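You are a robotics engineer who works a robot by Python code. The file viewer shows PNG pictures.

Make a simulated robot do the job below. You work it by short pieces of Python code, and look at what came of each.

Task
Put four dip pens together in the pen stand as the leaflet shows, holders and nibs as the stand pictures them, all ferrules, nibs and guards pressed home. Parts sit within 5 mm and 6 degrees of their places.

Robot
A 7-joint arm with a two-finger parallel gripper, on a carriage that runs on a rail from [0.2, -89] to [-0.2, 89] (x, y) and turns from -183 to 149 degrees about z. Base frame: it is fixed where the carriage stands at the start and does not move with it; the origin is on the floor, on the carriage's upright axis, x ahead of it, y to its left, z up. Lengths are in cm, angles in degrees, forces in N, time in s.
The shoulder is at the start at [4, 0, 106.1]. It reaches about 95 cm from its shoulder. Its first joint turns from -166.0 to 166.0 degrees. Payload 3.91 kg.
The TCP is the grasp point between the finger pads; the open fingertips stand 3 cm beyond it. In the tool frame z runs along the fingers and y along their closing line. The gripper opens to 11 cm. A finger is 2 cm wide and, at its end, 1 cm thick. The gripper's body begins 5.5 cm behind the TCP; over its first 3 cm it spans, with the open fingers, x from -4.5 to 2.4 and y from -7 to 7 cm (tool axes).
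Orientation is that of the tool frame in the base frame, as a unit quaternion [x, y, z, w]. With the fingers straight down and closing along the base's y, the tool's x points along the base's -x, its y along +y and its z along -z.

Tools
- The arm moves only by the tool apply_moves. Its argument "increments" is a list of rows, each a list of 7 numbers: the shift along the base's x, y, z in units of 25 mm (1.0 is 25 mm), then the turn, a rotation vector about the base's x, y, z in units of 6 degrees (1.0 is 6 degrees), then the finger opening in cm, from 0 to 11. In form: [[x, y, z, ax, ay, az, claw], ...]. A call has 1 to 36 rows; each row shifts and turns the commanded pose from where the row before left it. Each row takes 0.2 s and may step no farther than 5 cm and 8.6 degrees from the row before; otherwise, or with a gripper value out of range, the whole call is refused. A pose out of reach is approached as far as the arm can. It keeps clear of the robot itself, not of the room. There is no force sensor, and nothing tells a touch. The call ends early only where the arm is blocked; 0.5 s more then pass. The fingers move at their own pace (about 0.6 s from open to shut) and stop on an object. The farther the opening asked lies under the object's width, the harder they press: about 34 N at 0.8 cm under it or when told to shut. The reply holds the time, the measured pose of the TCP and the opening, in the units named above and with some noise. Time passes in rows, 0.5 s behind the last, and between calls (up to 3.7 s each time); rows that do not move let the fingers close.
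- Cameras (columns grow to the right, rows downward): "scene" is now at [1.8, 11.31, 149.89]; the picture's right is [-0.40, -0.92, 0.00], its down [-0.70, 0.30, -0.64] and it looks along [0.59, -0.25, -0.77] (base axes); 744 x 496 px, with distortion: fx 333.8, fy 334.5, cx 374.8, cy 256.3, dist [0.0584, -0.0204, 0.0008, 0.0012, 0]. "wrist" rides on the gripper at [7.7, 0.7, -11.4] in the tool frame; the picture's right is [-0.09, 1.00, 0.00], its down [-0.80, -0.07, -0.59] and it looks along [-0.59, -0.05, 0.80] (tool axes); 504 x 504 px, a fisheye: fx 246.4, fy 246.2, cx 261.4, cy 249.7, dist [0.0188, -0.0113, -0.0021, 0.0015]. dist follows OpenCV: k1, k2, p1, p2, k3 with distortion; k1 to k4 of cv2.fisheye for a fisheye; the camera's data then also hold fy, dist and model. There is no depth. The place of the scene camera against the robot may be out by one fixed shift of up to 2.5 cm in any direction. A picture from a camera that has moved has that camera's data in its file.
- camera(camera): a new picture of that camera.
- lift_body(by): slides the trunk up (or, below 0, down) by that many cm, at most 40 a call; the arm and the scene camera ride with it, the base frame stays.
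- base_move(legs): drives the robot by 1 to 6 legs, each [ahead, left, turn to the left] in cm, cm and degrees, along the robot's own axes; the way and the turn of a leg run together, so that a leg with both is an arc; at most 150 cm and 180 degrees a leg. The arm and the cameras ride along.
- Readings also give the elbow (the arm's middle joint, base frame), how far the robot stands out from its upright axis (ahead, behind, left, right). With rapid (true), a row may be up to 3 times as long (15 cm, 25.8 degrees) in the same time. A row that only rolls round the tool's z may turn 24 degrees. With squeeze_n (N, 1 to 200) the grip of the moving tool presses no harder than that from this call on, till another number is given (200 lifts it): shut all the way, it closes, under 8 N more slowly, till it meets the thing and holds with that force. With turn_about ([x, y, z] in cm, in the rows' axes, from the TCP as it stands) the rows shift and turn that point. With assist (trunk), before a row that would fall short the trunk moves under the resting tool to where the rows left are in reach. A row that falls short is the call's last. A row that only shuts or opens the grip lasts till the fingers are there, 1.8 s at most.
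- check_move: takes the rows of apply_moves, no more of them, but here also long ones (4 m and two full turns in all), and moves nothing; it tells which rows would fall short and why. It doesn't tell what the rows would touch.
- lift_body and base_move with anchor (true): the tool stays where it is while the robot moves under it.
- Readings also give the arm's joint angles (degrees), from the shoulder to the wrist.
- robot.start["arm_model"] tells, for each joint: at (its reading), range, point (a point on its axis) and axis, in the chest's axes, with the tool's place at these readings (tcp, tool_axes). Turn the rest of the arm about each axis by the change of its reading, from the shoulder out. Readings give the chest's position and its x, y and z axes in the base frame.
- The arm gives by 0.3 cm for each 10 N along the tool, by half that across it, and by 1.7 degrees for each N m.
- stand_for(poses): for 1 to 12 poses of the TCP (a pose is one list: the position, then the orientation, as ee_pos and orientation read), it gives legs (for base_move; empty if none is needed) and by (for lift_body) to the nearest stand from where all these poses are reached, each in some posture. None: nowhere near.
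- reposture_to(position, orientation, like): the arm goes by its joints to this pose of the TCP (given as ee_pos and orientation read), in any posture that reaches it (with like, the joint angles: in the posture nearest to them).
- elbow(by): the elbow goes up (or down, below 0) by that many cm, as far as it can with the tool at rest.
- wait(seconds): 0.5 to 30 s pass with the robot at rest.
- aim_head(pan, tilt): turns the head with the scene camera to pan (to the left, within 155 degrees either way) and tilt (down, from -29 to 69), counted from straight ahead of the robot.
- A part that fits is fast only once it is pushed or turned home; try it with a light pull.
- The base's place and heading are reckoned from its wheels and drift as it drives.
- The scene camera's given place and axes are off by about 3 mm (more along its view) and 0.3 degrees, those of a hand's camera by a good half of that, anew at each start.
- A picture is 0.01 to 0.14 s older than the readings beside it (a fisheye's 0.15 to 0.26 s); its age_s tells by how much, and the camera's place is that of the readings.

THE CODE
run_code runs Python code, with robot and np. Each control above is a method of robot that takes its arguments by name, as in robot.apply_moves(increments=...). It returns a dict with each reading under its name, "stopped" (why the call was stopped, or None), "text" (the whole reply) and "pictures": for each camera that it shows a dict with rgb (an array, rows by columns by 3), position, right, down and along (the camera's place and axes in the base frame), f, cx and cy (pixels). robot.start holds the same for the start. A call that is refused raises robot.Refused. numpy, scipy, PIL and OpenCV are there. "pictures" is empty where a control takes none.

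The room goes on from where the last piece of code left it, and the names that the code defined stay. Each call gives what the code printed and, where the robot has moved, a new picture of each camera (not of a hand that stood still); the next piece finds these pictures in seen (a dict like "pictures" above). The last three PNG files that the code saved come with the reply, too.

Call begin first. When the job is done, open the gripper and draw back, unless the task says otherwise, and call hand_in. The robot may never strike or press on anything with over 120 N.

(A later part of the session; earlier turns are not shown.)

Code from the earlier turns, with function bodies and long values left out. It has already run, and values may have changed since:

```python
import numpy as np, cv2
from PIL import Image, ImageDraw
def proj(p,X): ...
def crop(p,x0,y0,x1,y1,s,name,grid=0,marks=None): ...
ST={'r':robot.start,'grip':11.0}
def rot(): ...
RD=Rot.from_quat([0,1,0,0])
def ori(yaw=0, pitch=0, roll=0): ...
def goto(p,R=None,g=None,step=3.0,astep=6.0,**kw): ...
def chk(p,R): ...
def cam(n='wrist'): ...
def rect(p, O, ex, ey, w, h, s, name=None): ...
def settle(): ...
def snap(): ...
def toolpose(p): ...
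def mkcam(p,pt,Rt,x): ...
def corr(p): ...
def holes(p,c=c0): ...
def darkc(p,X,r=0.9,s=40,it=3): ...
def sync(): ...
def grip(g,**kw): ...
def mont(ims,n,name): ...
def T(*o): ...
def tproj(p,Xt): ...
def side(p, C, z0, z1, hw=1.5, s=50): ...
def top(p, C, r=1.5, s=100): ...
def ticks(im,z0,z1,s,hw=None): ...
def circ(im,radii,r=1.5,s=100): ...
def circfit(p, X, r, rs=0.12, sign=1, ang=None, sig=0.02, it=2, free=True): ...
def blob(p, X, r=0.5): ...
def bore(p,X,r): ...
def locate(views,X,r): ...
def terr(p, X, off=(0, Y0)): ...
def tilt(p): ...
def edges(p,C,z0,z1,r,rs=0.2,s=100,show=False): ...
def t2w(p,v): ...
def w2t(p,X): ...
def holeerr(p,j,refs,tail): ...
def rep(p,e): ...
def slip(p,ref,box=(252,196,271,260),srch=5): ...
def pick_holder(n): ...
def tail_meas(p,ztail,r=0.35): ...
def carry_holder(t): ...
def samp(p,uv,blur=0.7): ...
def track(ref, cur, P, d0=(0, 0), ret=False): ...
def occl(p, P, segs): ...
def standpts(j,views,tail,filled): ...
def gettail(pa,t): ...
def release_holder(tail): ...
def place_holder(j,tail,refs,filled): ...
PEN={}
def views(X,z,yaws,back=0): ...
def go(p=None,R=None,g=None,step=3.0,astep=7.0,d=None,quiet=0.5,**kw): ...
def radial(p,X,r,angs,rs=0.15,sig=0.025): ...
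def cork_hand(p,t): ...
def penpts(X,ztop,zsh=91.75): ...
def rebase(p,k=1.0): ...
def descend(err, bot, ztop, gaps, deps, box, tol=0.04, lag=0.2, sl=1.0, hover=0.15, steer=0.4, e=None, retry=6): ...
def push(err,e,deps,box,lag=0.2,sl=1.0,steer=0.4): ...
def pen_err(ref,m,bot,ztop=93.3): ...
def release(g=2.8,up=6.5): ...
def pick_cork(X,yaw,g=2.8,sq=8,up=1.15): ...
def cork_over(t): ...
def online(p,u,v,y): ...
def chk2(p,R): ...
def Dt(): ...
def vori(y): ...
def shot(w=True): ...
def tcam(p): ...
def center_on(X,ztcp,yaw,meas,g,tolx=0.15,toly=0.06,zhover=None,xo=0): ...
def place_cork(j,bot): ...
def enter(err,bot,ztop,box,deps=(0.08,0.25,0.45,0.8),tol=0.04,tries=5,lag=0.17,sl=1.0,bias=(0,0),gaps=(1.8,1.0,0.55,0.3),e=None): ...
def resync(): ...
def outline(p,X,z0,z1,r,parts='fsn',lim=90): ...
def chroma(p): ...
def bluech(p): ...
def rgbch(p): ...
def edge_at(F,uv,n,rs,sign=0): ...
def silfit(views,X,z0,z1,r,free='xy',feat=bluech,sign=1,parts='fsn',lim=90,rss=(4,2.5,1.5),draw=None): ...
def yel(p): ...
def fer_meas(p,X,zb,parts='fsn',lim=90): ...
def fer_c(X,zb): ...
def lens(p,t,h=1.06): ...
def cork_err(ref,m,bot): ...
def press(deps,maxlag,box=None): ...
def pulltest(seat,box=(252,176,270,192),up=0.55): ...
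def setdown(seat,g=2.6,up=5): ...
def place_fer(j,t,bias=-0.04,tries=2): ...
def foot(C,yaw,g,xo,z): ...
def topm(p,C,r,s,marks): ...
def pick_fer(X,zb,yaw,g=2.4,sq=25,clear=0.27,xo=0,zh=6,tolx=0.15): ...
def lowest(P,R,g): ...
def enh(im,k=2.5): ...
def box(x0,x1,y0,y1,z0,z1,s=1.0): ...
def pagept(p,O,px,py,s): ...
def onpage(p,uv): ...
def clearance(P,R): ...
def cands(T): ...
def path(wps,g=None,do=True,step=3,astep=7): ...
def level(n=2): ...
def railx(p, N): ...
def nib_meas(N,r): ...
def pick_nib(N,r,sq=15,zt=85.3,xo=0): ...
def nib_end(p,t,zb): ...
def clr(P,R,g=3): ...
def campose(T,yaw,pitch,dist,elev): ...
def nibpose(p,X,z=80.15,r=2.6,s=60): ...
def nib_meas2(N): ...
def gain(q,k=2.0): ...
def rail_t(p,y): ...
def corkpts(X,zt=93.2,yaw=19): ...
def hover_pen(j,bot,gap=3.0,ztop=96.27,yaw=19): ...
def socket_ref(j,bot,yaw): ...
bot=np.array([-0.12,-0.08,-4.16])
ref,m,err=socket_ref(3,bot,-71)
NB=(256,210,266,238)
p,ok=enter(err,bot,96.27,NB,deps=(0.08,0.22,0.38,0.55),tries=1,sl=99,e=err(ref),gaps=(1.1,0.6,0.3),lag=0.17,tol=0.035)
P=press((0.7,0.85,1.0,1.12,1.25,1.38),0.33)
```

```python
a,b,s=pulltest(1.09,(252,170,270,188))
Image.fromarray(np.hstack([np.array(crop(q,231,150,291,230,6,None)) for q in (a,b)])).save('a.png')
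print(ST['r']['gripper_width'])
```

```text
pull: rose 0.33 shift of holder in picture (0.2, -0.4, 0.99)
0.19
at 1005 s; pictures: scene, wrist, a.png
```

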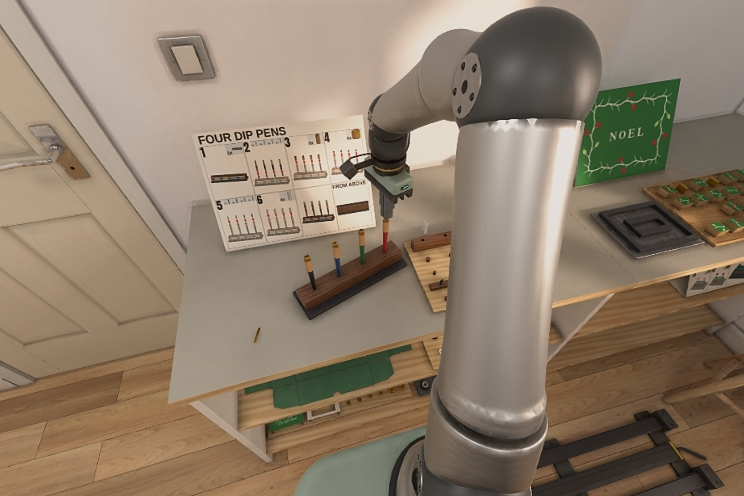

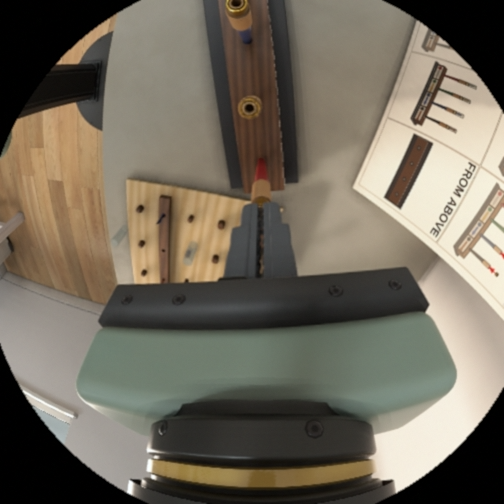

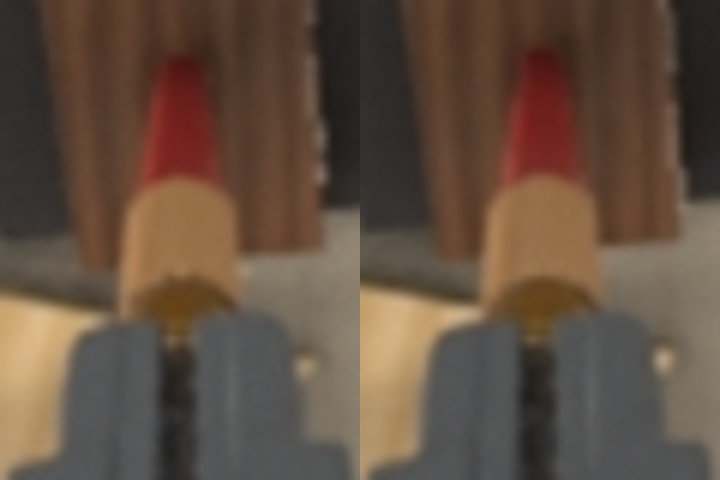

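```python
go(d=[0,0,0.7],step=0.3); c=shot()
print('rose',(c['pt'][2]-a['pt'][2]).round(2),slip(c,a,(252,170,270,188),srch=8),slip(c,a,(252,188,270,204),srch=8))
Image.fromarray(np.hstack([np.array(crop(q,231,150,291,230,6,None)) for q in (a,c)])).save('a.png')
```

```text
rose 1.17 (0.4, -0.4, 0.99) (0.2, 0.0, 0.98)
at 1007 s; pictures: scene, wrist, a.png
```

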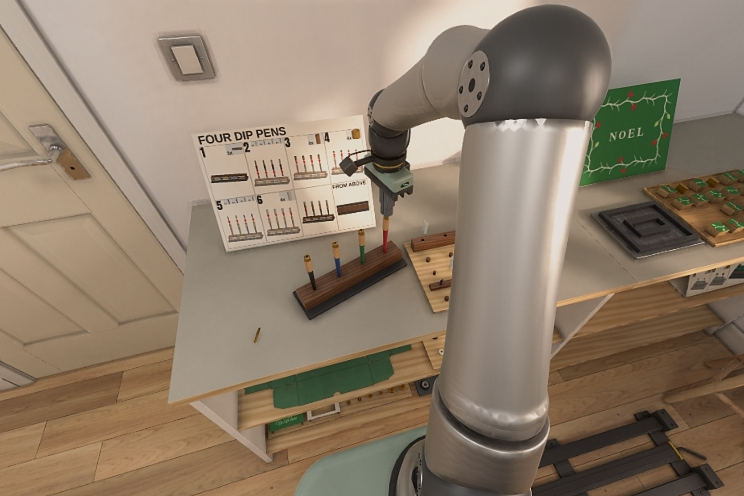

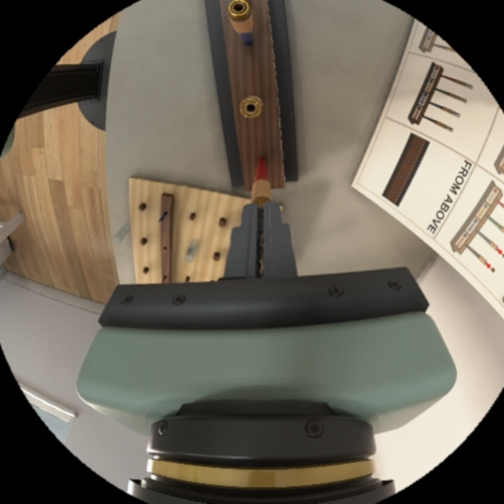

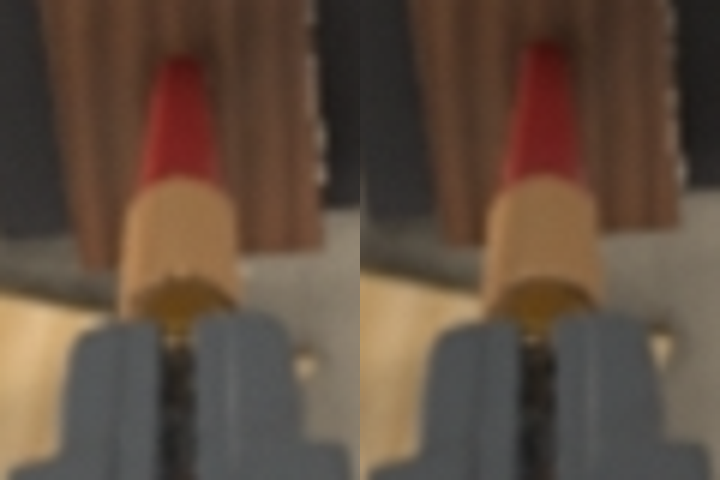

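```python
z0,o=ST['z0'],ST['o']
go([ST['cp'][0],ST['cp'][1],z0-1.09-o-0.12],step=0.25); p=shot(); print('down, lag',(p['pt'][2]-ST['cp'][2]-o).round(2), 'real',z0-p['pt'][2])
grip(1.4); go(d=[0,0,0.6],step=0.6); p1=shot(); print('real',z0-p1['pt'][2],ST['r']['gripper_width'])
grip(0,squeeze_n=8); p2=shot(); print('real',z0-p2['pt'][2],ST['r']['gripper_width'])
Image.fromarray(np.hstack([np.array(crop(q,231,150,291,290,5,None)) for q in (p,p1,p2)])).save('a.png')
```

```text
down, lag 0.2 real 1.012133954082131
real 0.6464880732308558 1.42
real 0.6362517875252109 0.18
at 1011 s; pictures: scene, wrist, a.png
```

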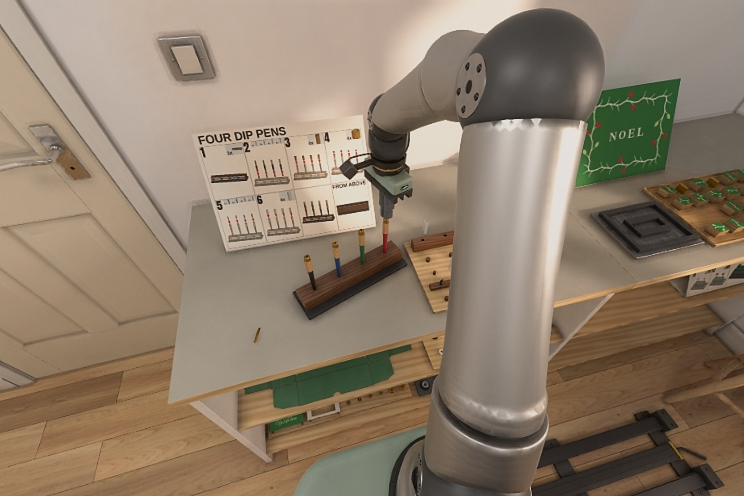

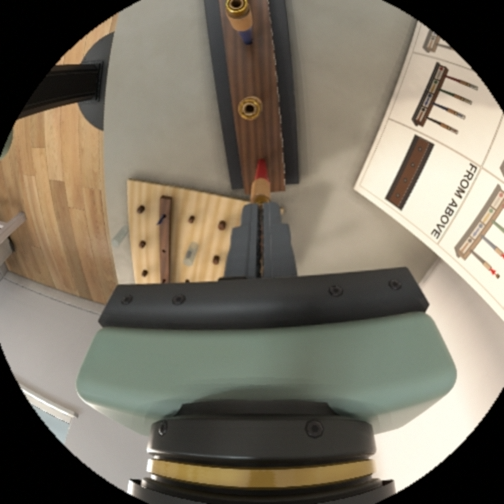

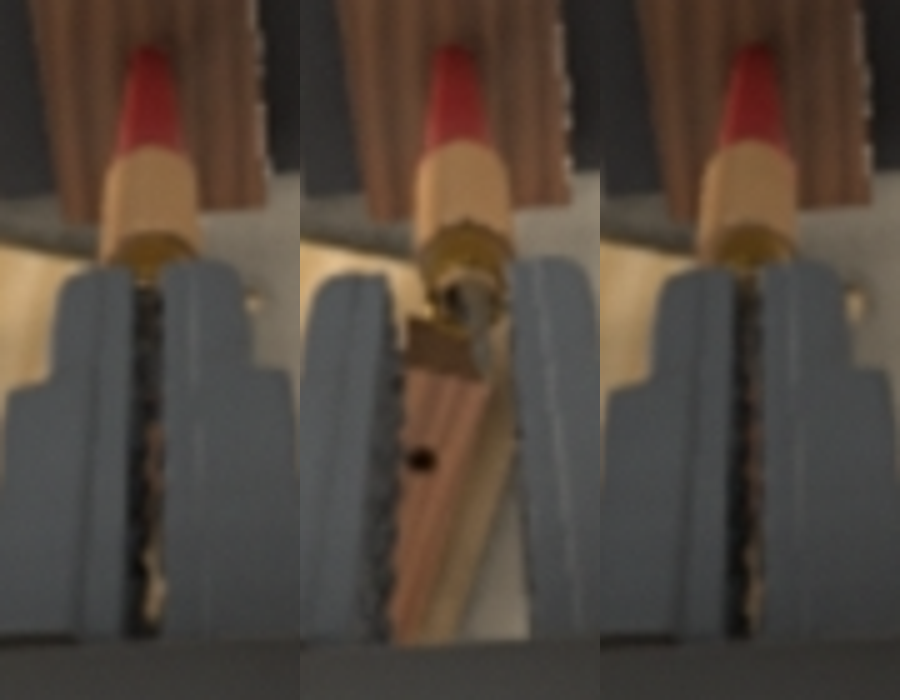

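```python
grip(0,squeeze_n=25)
P=press((0.75,0.9,1.05,1.2,1.35),0.42)
Image.fromarray(np.hstack([np.array(crop(q,231,150,291,260,5,None)) for q in (P[0],P[-1])])).save('a.png')
```

```text
dep 0.75 real 0.72 lag 0.03 xy [0.03 0.02] [ 0.16 -0.06] w 0.17
dep 0.90 real 0.73 lag 0.17 xy [0.02 0.02] [ 0.21 -0.07] w 0.17
dep 1.05 real 0.74 lag 0.31 xy [-0.01  0.04] [ 0.39 -0.03] w 0.17
dep 1.20 real 0.69 lag 0.51 xy [-0.14  0.14] [ 0.46 -0.03] w 0.17
at 1016 s; pictures: scene, wrist, a.png
```

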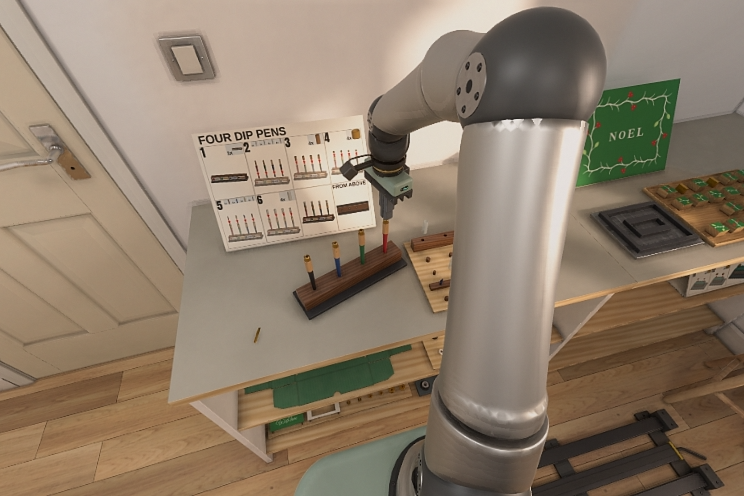

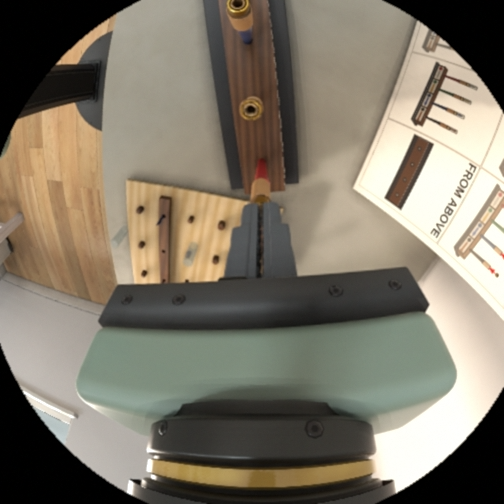

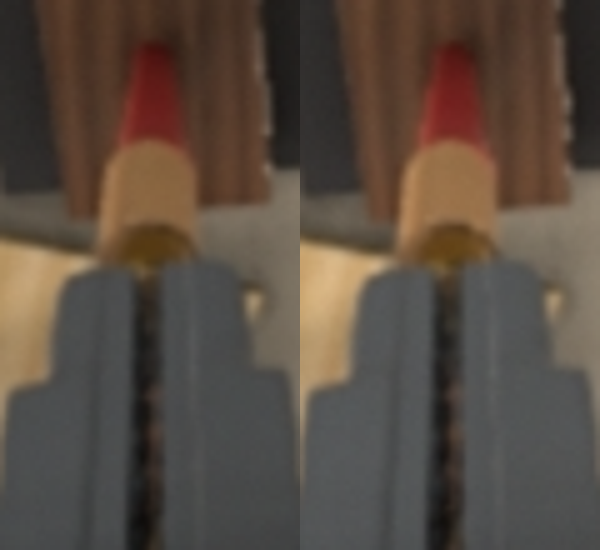

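```python
p=release(2.0,6.0)
Image.fromarray(np.array(crop(p,221,110,301,230,6,None))).save('a.png')
print(ST['cp'],ST['r']['joint angles'])
```

```text
[ 55.84347467  -6.09710732 105.62533045] [22.4, 24.6, 20.7, 94.5, -9.6, 62.5, 72.4]
at 1019 s; pictures: scene, wrist, a.png
```

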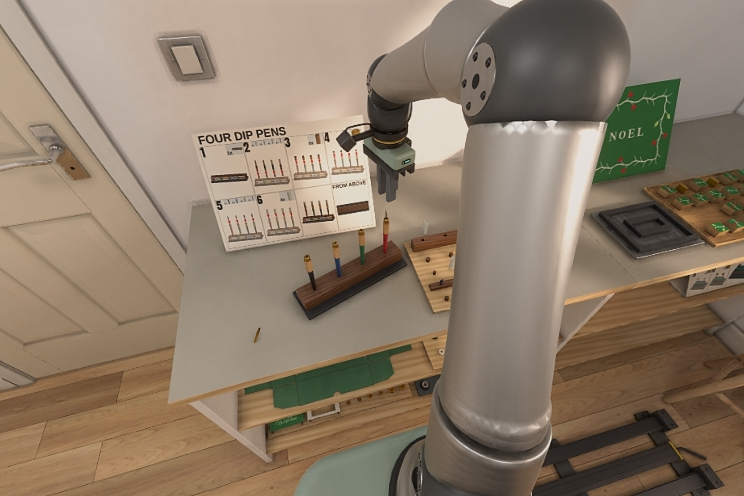

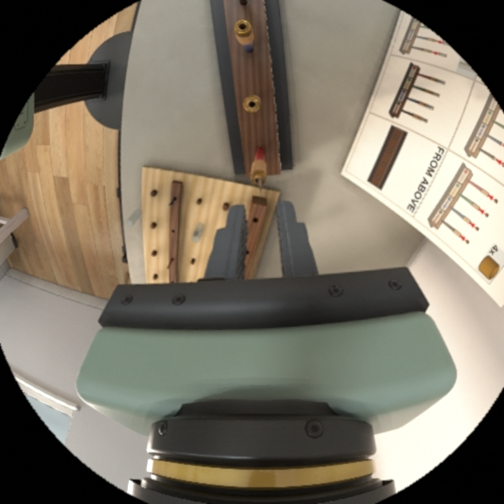

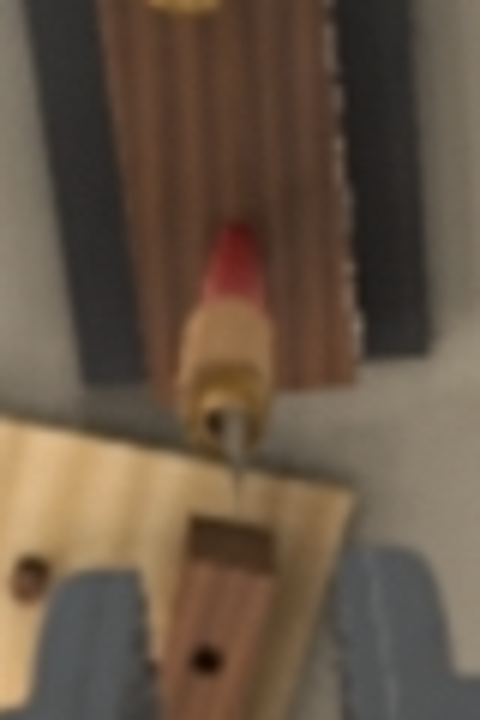

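```python
go([47,-15,105.6],vori(10),g=2.0); go([44.14,-17.11,100],vori(90)); go([44.14,-17.11,92]); level()
N=[44.14,-17.11,81.8]
pb,t=center_on(N,84.98,90,nib_meas2(N),2.0,zhover=86.5,toly=0.05,xo=-0.15,tolx=0.12)
Image.fromarray(np.array(crop(pb,221,170,301,290,6,None,marks=proj(pb,[t2w(pb,t)])))).save('a.png')
```

```text
tilt [ 0.34 -0.08]
   rail 43.93 1.62 y -17.104
   rail 44.049 1.61 y -17.062
feature in tool [-0.119 -0.1   -3.385] z 85.18 [ 0.44 -0.08]
   rail 44.056 1.6 y -17.116
feature in tool [-0.083 -0.095 -3.127] z 84.93 [ 0.37 -0.05]
   rail 44.025 1.59 y -17.091
feature in tool [-0.154 -0.    -3.288] z 85.09 [ 0.31 -0.01]
at 1033 s; pictures: scene, wrist, a.png
```

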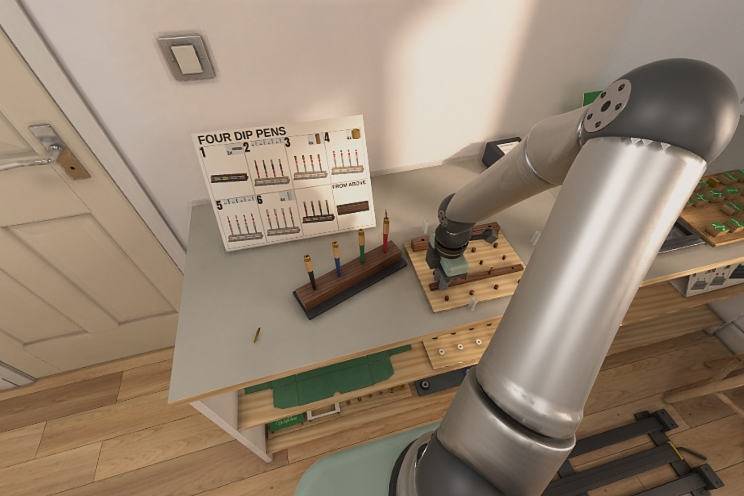

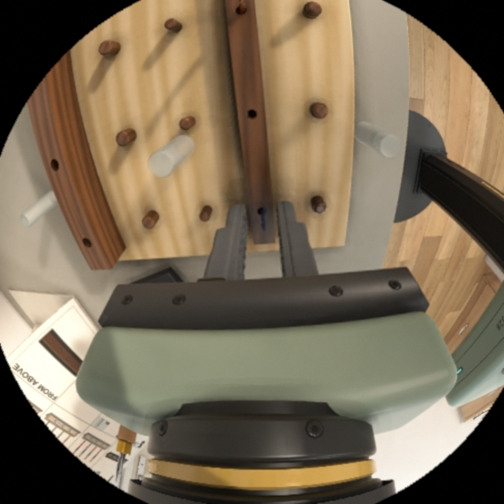

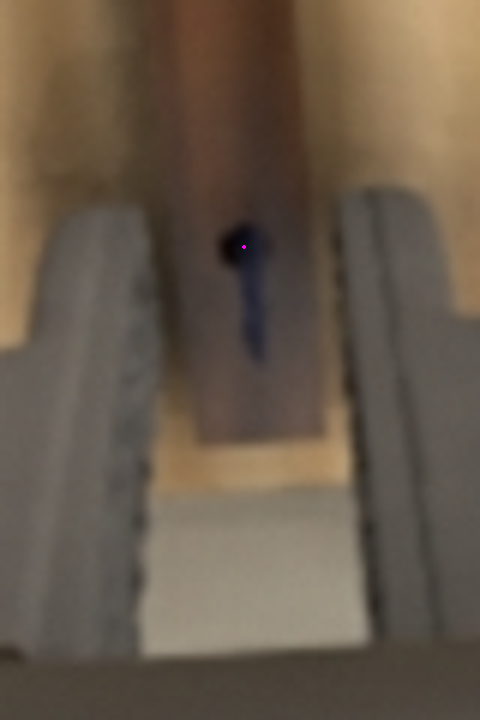

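```python
grip(0,squeeze_n=8); p0=shot(); print(ST['r']['gripper_width'],p0['pt'].round(2))
tz=(t[2]+(81.8-p0['pt'][2]))/2
go(d=[0,0,1.6],step=0.4); p1=shot(); go(d=[0,0,3],step=1); p2=shot(); print(ST['r']['gripper_width'],tz)
bot=np.array([t[0],-0.08,tz-1.0]); print(bot)
Image.fromarray(np.hstack([np.array(crop(q,241,180,281,250,8,None,marks=proj(q,[t2w(q,bot)]))) for q in (p0,p1,p2)])).save('a.png')
```

```text
0.24 [ 44.01 -16.94  85.09]
0.25 -3.2880731548631212
[-0.15419251 -0.08       -4.28807315]
at 1037 s; pictures: scene, wrist, a.png
```

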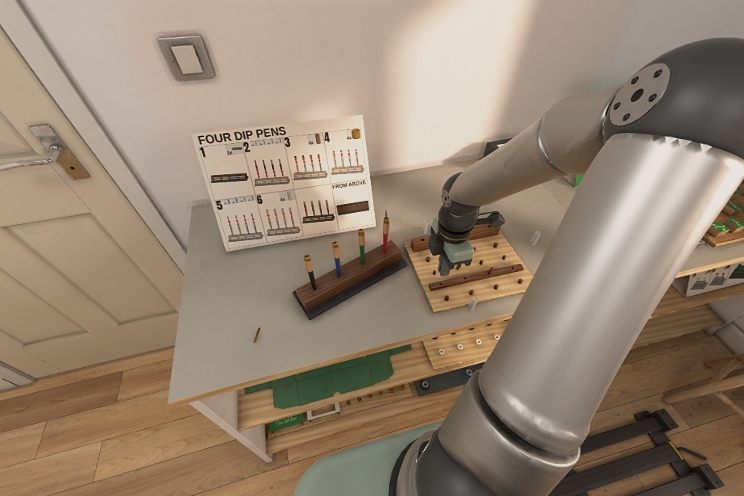

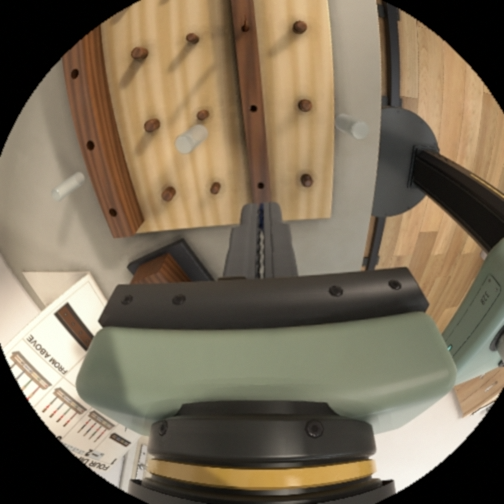

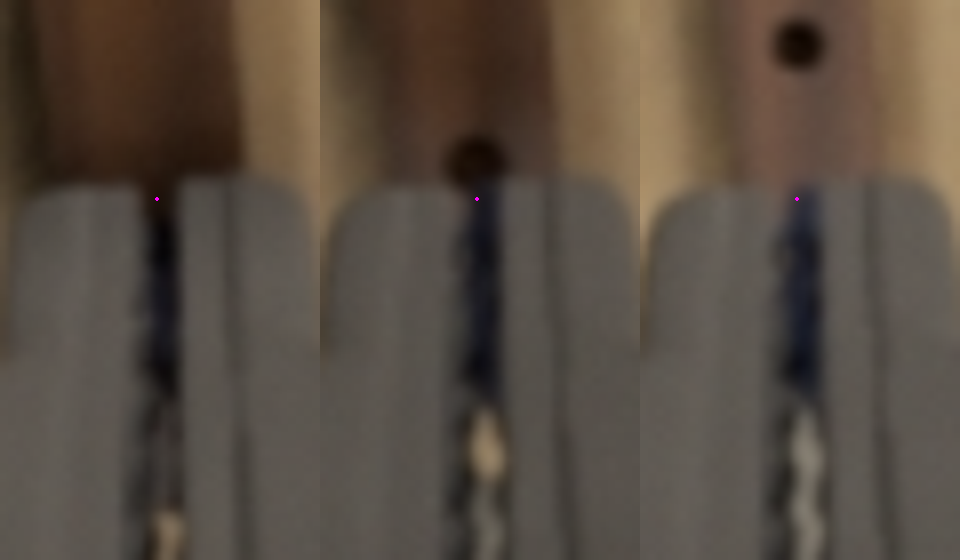

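```python
go([44.1,-15,105],step=2); go([46,-5,105],vori(10),step=2,astep=5); go([50,6.8,105],vori(-71),step=2,astep=5); print(ST['r']['gripper_width'])
p=level()
ref,m,err=socket_ref(1,bot,-71)
Image.fromarray(np.hstack([np.array(crop(q,241,180,281,250,8,None,marks=proj(q,[t2w(q,bot)]))) for q in (p2,ref)])).save('a.png')
```

```text
0.25
tilt [ 0.2  -0.29]
socket [-0.1   0.06  0.  ] [-0.12  0.06  0.  ] r 0.26 0.26 agree [0.01  0.007 0.   ] w 0.25
at 1052 s; pictures: scene, wrist, b.png, a.png
```

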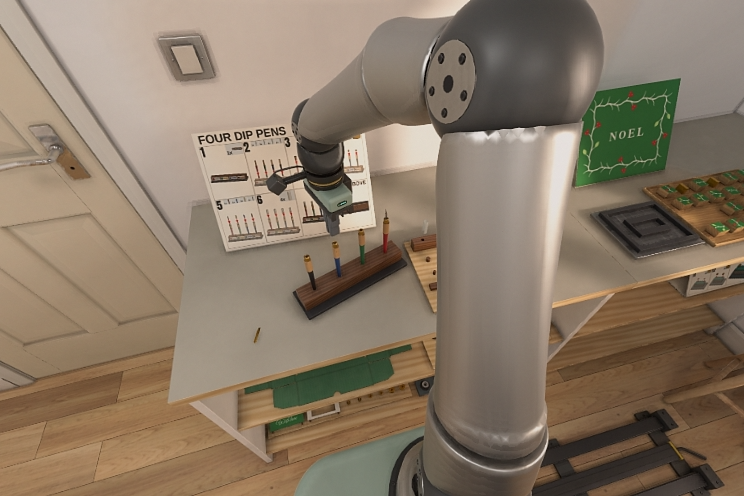

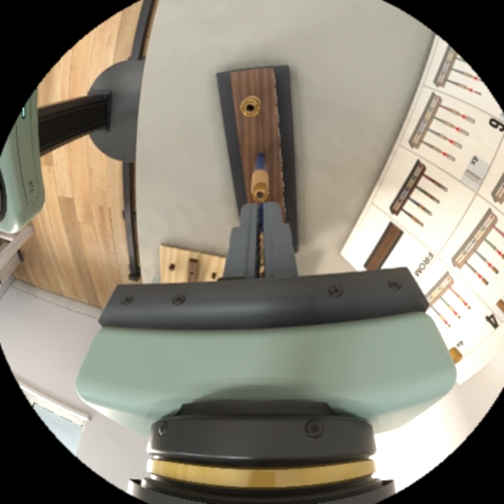

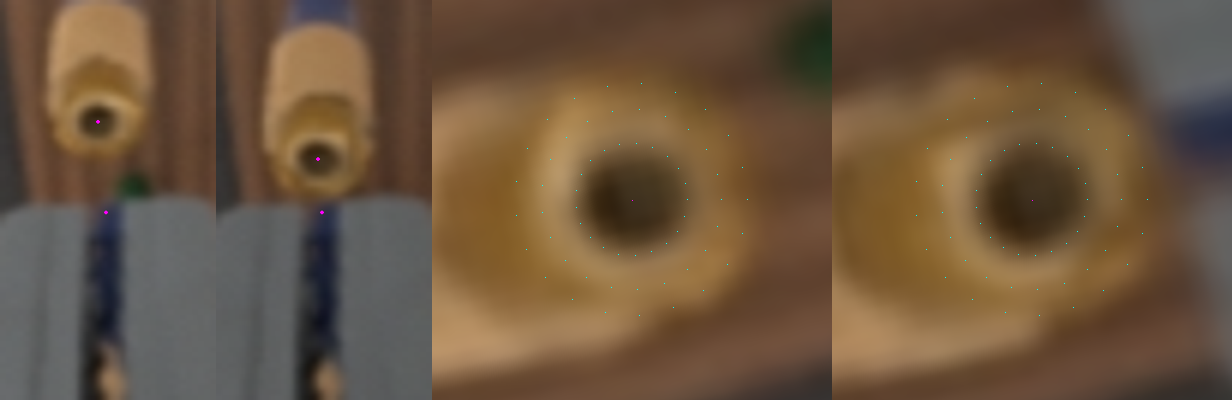

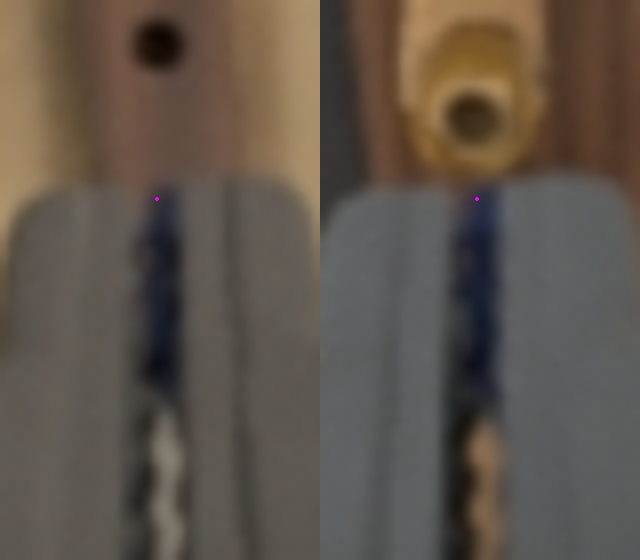

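```python
p,ok=enter(err,bot,96.27,NB,deps=(0.08,0.22,0.38,0.55),tries=1,sl=99,e=err(ref),gaps=(1.1,0.6,0.3),lag=0.17,tol=0.035)
print(ok)
Image.fromarray(np.hstack([np.array(crop(q,241,165,281,250,8,None)) for q in (ST['pref'],p)])).save('a.png')
```

```text
gap 1.23 cmd [51.27  6.69] err [-0.003  0.02 ]
gap 0.60 cmd [51.26  6.7 ] err [-0.007  0.022]
gap 0.27 cmd [51.26  6.71] err [0.009 0.004]
gap 0.23 cmd [51.26  6.71] err [0.014 0.041]
gap 0.34 cmd [51.27  6.72] err [0.017 0.039]
gap 0.17 cmd [51.27  6.73] err [0.031 0.044]
gap 0.25 cmd [51.28  6.75] err [0.02  0.047]
gap 0.09 cmd [51.29  6.77] err [0.022 0.035]
dep 0.08 real 0.15 lag -0.07 err [0.022 0.056] slip (0.0, 0.0, 1.0) xy [-0.05 -0.17] w 0.25
dep 0.22 real 0.32 lag -0.10 err [0.023 0.08 ] slip (0.0, 0.0, 1.0) xy [-0.02 -0.05] w 0.25
dep 0.38 real 0.49 lag -0.11 err [-0.004 -0.016] slip (0.0, 0.0, 0.99) xy [-0.01  0.03] w 0.25
dep 0.55 real 0.60 lag -0.05 err [ 0.004 -0.005] slip (0.0, 0.0, 1.0) xy [ 0.04 -0.02] w 0.25
True
at 1065 s; pictures: scene, wrist, a.png
```

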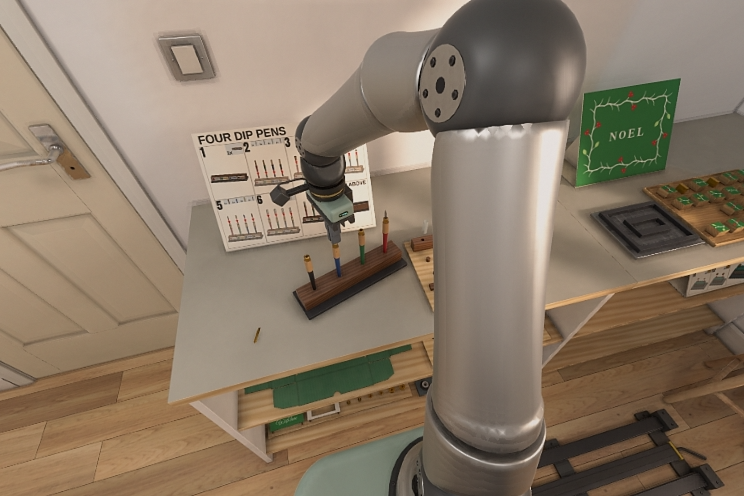

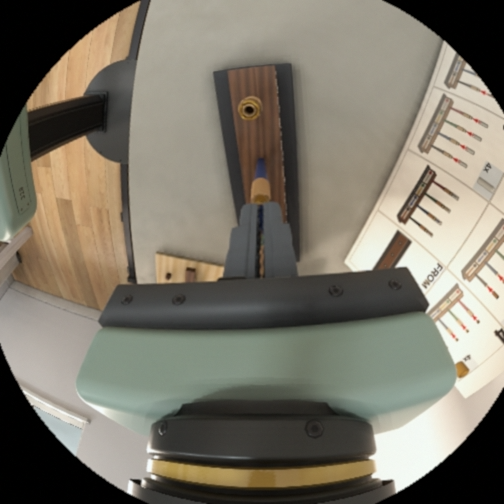

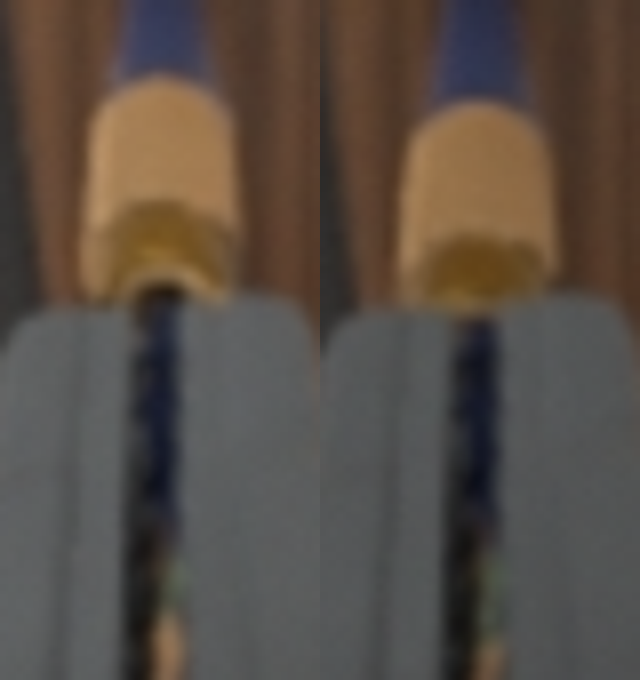

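```python
grip(0,squeeze_n=25)
P=press((0.75,0.9,1.05,1.2,1.35,1.5,1.62),0.42)
Image.fromarray(np.hstack([np.array(crop(q,241,165,281,250,8,None)) for q in (P[0],P[-1])])).save('a.png')
```

```text
dep 0.75 real 0.79 lag -0.04 xy [-0.06 -0.05] [ 0.26 -0.28] w 0.22
dep 0.90 real 0.98 lag -0.08 xy [-0.07  0.  ] [ 0.21 -0.28] w 0.22
dep 1.05 real 1.06 lag -0.01 xy [-0.04 -0.01] [ 0.12 -0.36] w 0.22
dep 1.20 real 1.12 lag 0.08 xy [ 0.13 -0.01] [ 0.3  -0.23] w 0.22
dep 1.35 real 1.15 lag 0.20 xy [ 0.09 -0.18] [ 0.37 -0.3 ] w 0.22
dep 1.50 real 1.16 lag 0.34 xy [ 0.12 -0.17] [ 0.41 -0.3 ] w 0.22
dep 1.62 real 1.17 lag 0.45 xy [ 0.19 -0.05] [ 0.45 -0.29] w 0.22
at 1071 s; pictures: scene, wrist, a.png
```

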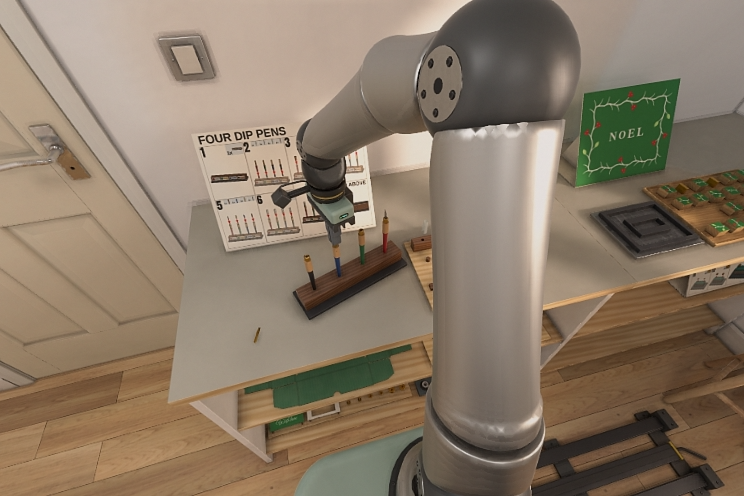

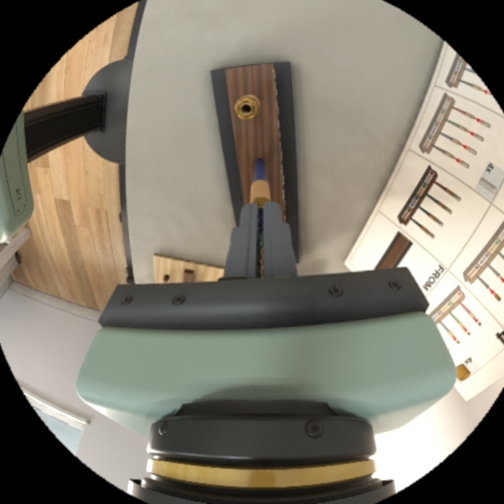

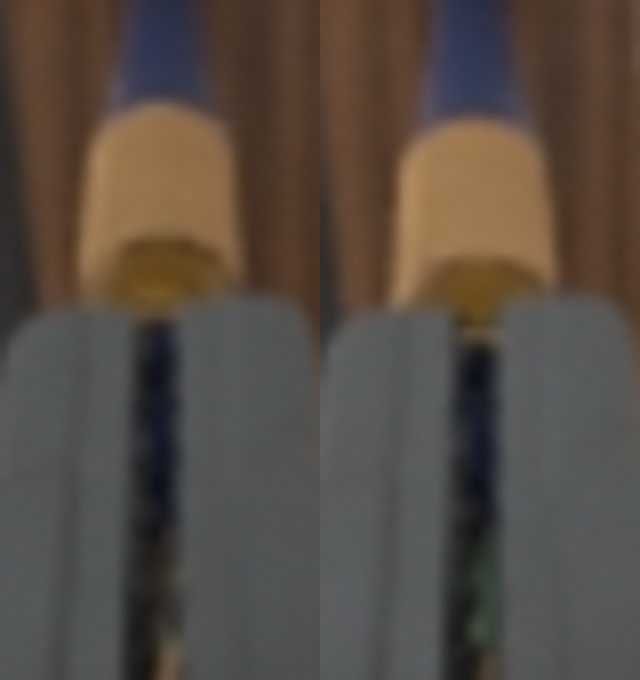

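```python
a,b,s=pulltest(1.14,(252,172,270,190),up=1.1)
Image.fromarray(np.hstack([np.array(crop(q,231,150,291,230,6,None)) for q in (a,b)])).save('b.png')
if abs(s[1])<1.2:
    p=setdown(1.12,2.0,6.0)
    Image.fromarray(np.array(crop(p,221,110,301,230,6,None))).save('a.png')
```

```text
pull: rose 0.9 shift of holder in picture (0.6, -0.2, 0.99)
down, lag 0.24
at 1079 s; pictures: scene, wrist, b.png, a.png
```

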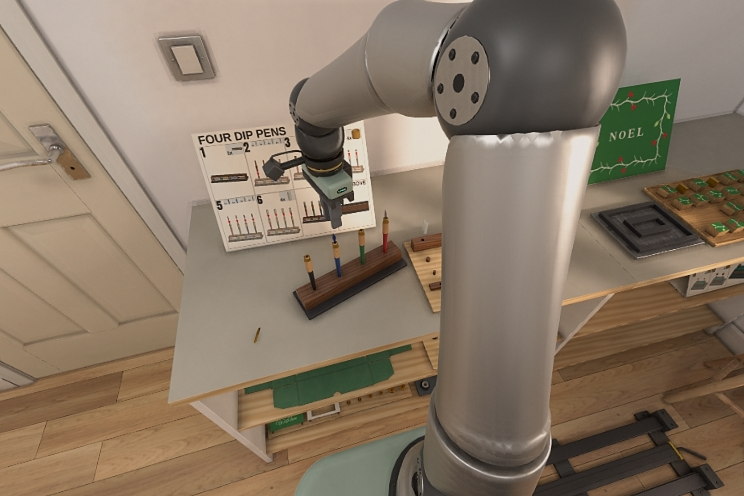

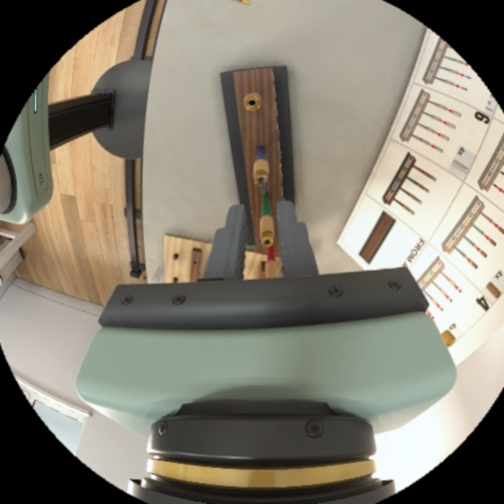

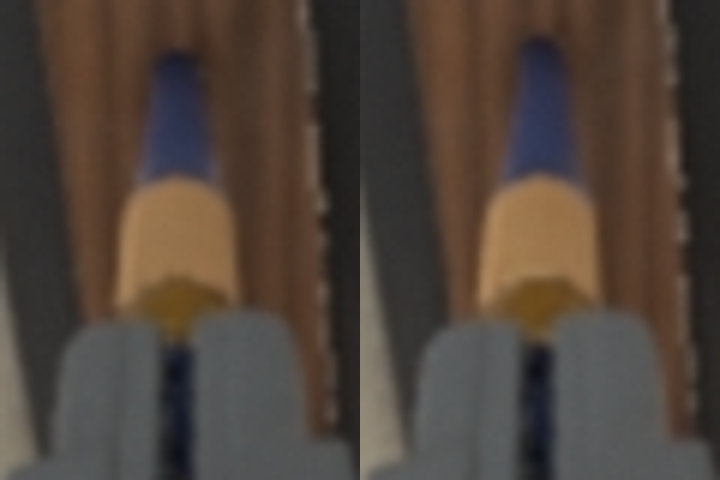

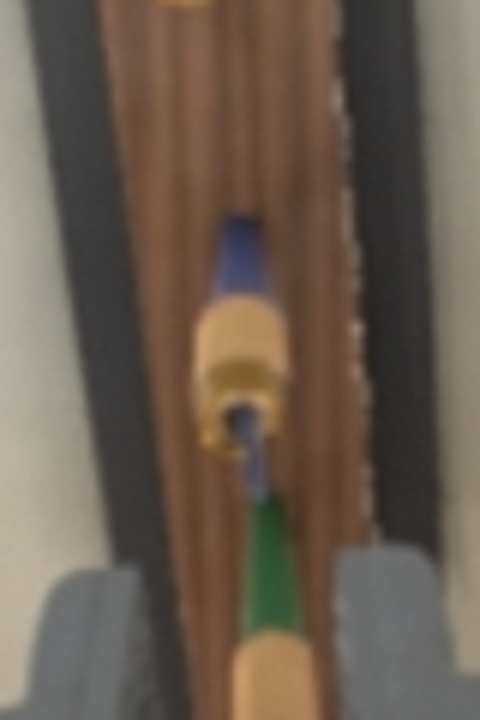

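```python
go([46,-12,105.6],vori(10),g=2.0); go([44.13,-30.15,100],vori(90)); go([44.1,-30.15,92]); level()
N=[44.13,-30.15,81.8]
pb,t=center_on(N,85.05,90,nib_meas2(N),2.0,zhover=86.5,toly=0.05,xo=-0.15,tolx=0.12)
Image.fromarray(np.array(crop(pb,221,170,301,290,6,None,marks=proj(pb,[t2w(pb,t)])))).save('a.png')
```

```text
tilt [-0.13  0.2 ]
   rail 44.007 1.46 y -30.101
   rail 44.097 1.49 y -30.033
feature in tool [-0.11   0.051 -3.518] z 85.32 [-0.11  0.18]
   rail 44.115 1.58 y -30.012
feature in tool [-0.007 -0.014 -3.386] z 85.19 [-0.14  0.16]
   rail 44.088 1.54 y -30.043
feature in tool [-0.177  0.029 -3.352] z 85.15 [-0.19  0.25]
at 1093 s; pictures: scene, wrist, a.png
```

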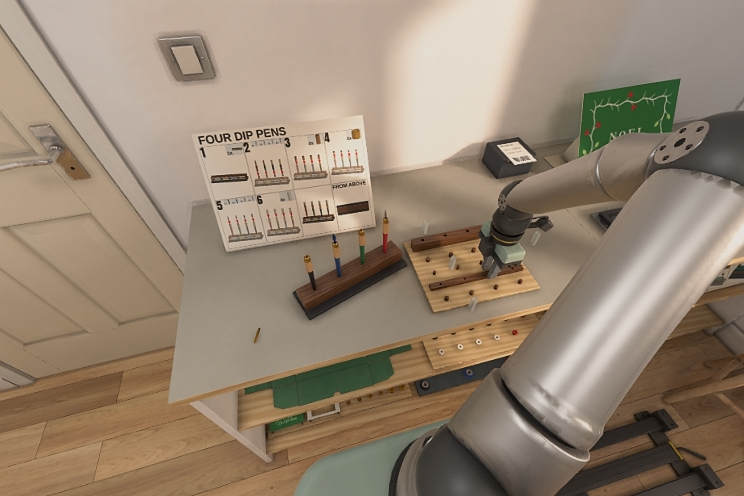

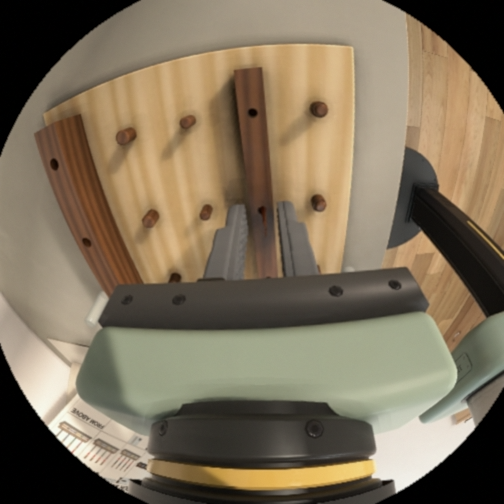

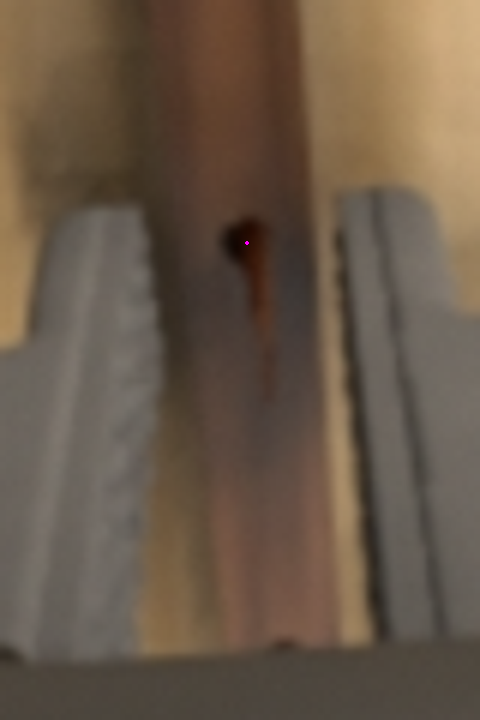

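```python
grip(0,squeeze_n=8); p0=shot(); print(ST['r']['gripper_width'],p0['pt'].round(2))
tz=(t[2]+(81.8-p0['pt'][2]))/2
go(d=[0,0,1.6],step=0.4); p1=shot(); go(d=[0,0,3],step=1); p2=shot(); print(ST['r']['gripper_width'],tz)
bot=np.array([-0.17,-0.08,tz-1.0]); print(bot)
Image.fromarray(np.hstack([np.array(crop(q,241,180,281,250,8,None,marks=proj(q,[t2w(q,bot)]))) for q in (p0,p1,p2)])).save('a.png')
```

```text
0.27 [ 44.12 -29.85  85.12]
0.27 -3.3367963123042474
[-0.17       -0.08       -4.33679631]
at 1097 s; pictures: scene, wrist, a.png
```

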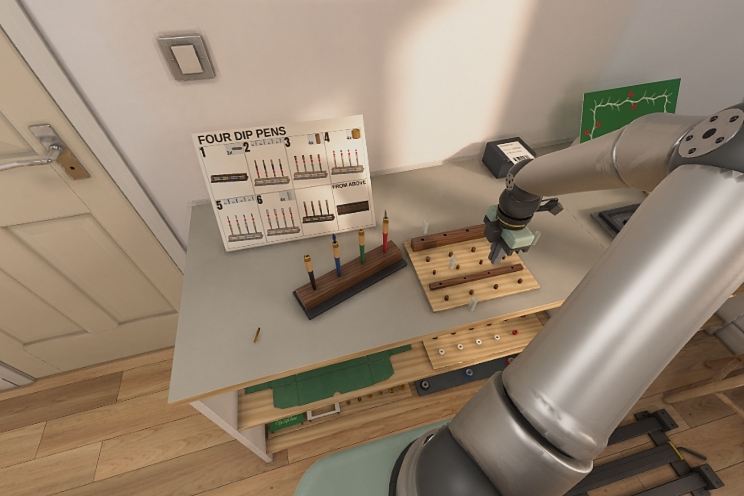

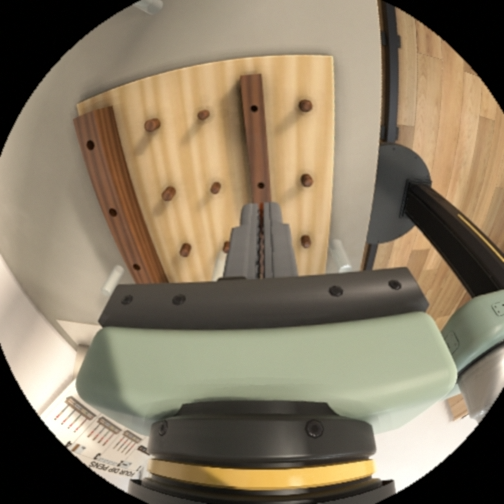

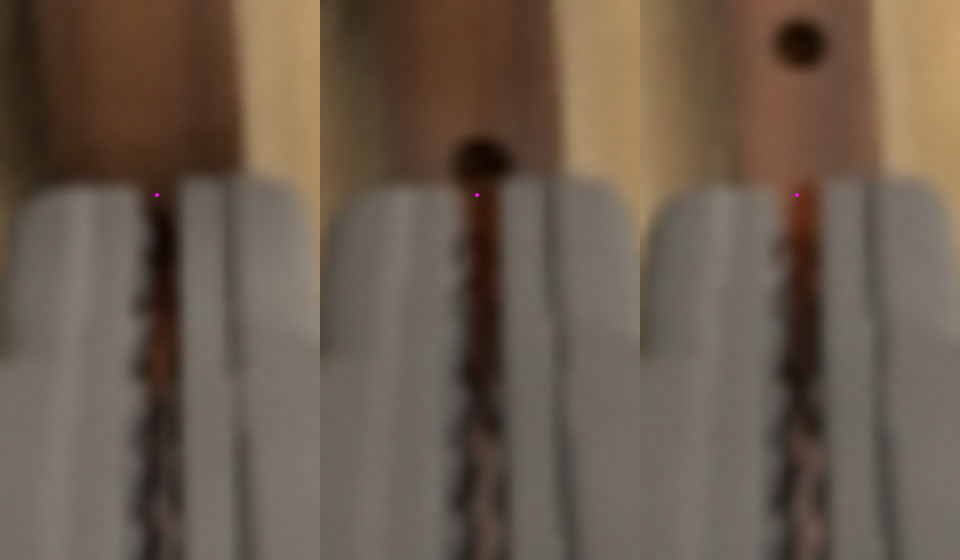

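```python
go([44.1,-25,105.5],step=2); go([44,-5,105.5],vori(10),step=2,astep=5); go([47.5,13.2,105.5],vori(-71),step=2,astep=5); print(ST['r']['gripper_width'])
p=level()
ref,m,err=socket_ref(0,bot,-71)
Image.fromarray(np.hstack([np.array(crop(q,241,180,281,250,8,None,marks=proj(q,[t2w(q,bot)]))) for q in (p2,ref)])).save('a.png')
```

```text
0.27
tilt [-0.42  0.21]
socket [-0.04  0.03  0.  ] [-0.04 -0.04  0.  ] r 0.25 0.25 agree [-0.013 -0.001  0.   ] w 0.27
at 1113 s; pictures: scene, wrist, b.png, a.png
```

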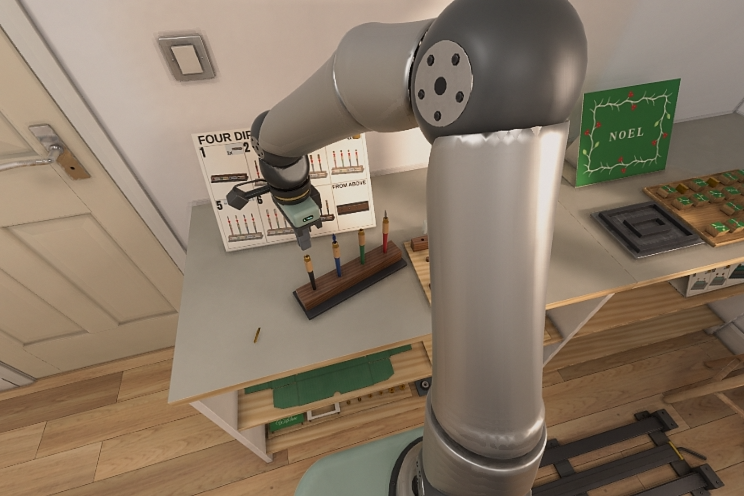

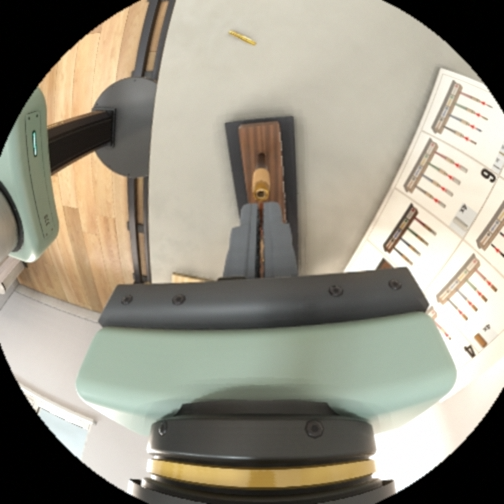

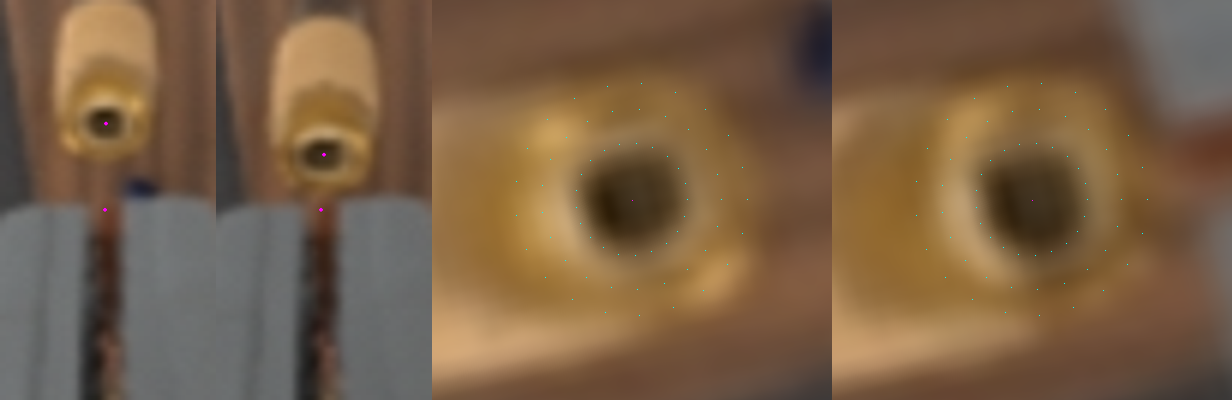

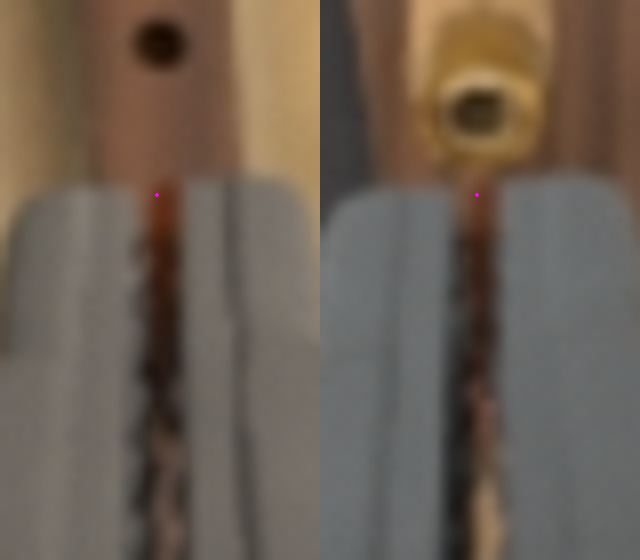

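```python
p,ok=enter(err,bot,96.27,NB,deps=(0.08,0.22,0.38,0.55),tries=1,sl=99,e=err(ref),gaps=(1.1,0.6,0.3),lag=0.17,tol=0.035)
print(ok)
Image.fromarray(np.hstack([np.array(crop(q,241,165,281,250,8,None)) for q in (ST['pref'],p)])).save('a.png')
```

```text
gap 1.11 cmd [49.18 13.12] err [-0.004 -0.045]
gap 0.67 cmd [49.18 13.09] err [ 0.022 -0.088]
gap 0.28 cmd [49.18 13.06] err [ 0.024 -0.052]
gap 0.17 cmd [49.19 13.05] err [ 0.024 -0.045]
gap 0.17 cmd [49.2  13.02] err [-0.035  0.036]
gap 0.20 cmd [49.19 13.02] err [-0.013 -0.002]
dep 0.08 real 0.06 lag 0.02 err [-0.024  0.008] slip (0.0, 0.0, 1.0) xy [-0.11  0.01] w 0.27
dep 0.22 real 0.16 lag 0.06 err [-0.019  0.002] slip (0.0, 0.0, 1.0) xy [-0.06  0.03] w 0.27
dep 0.38 real 0.34 lag 0.04 err [-0.016  0.021] slip (0.0, 0.0, 1.0) xy [-0.12  0.04] w 0.27
dep 0.55 real 0.44 lag 0.11 err [-0.003 -0.026] slip (0.0, 0.0, 1.0) xy [-0.01  0.03] w 0.27
True
at 1123 s; pictures: scene, wrist, a.png
```

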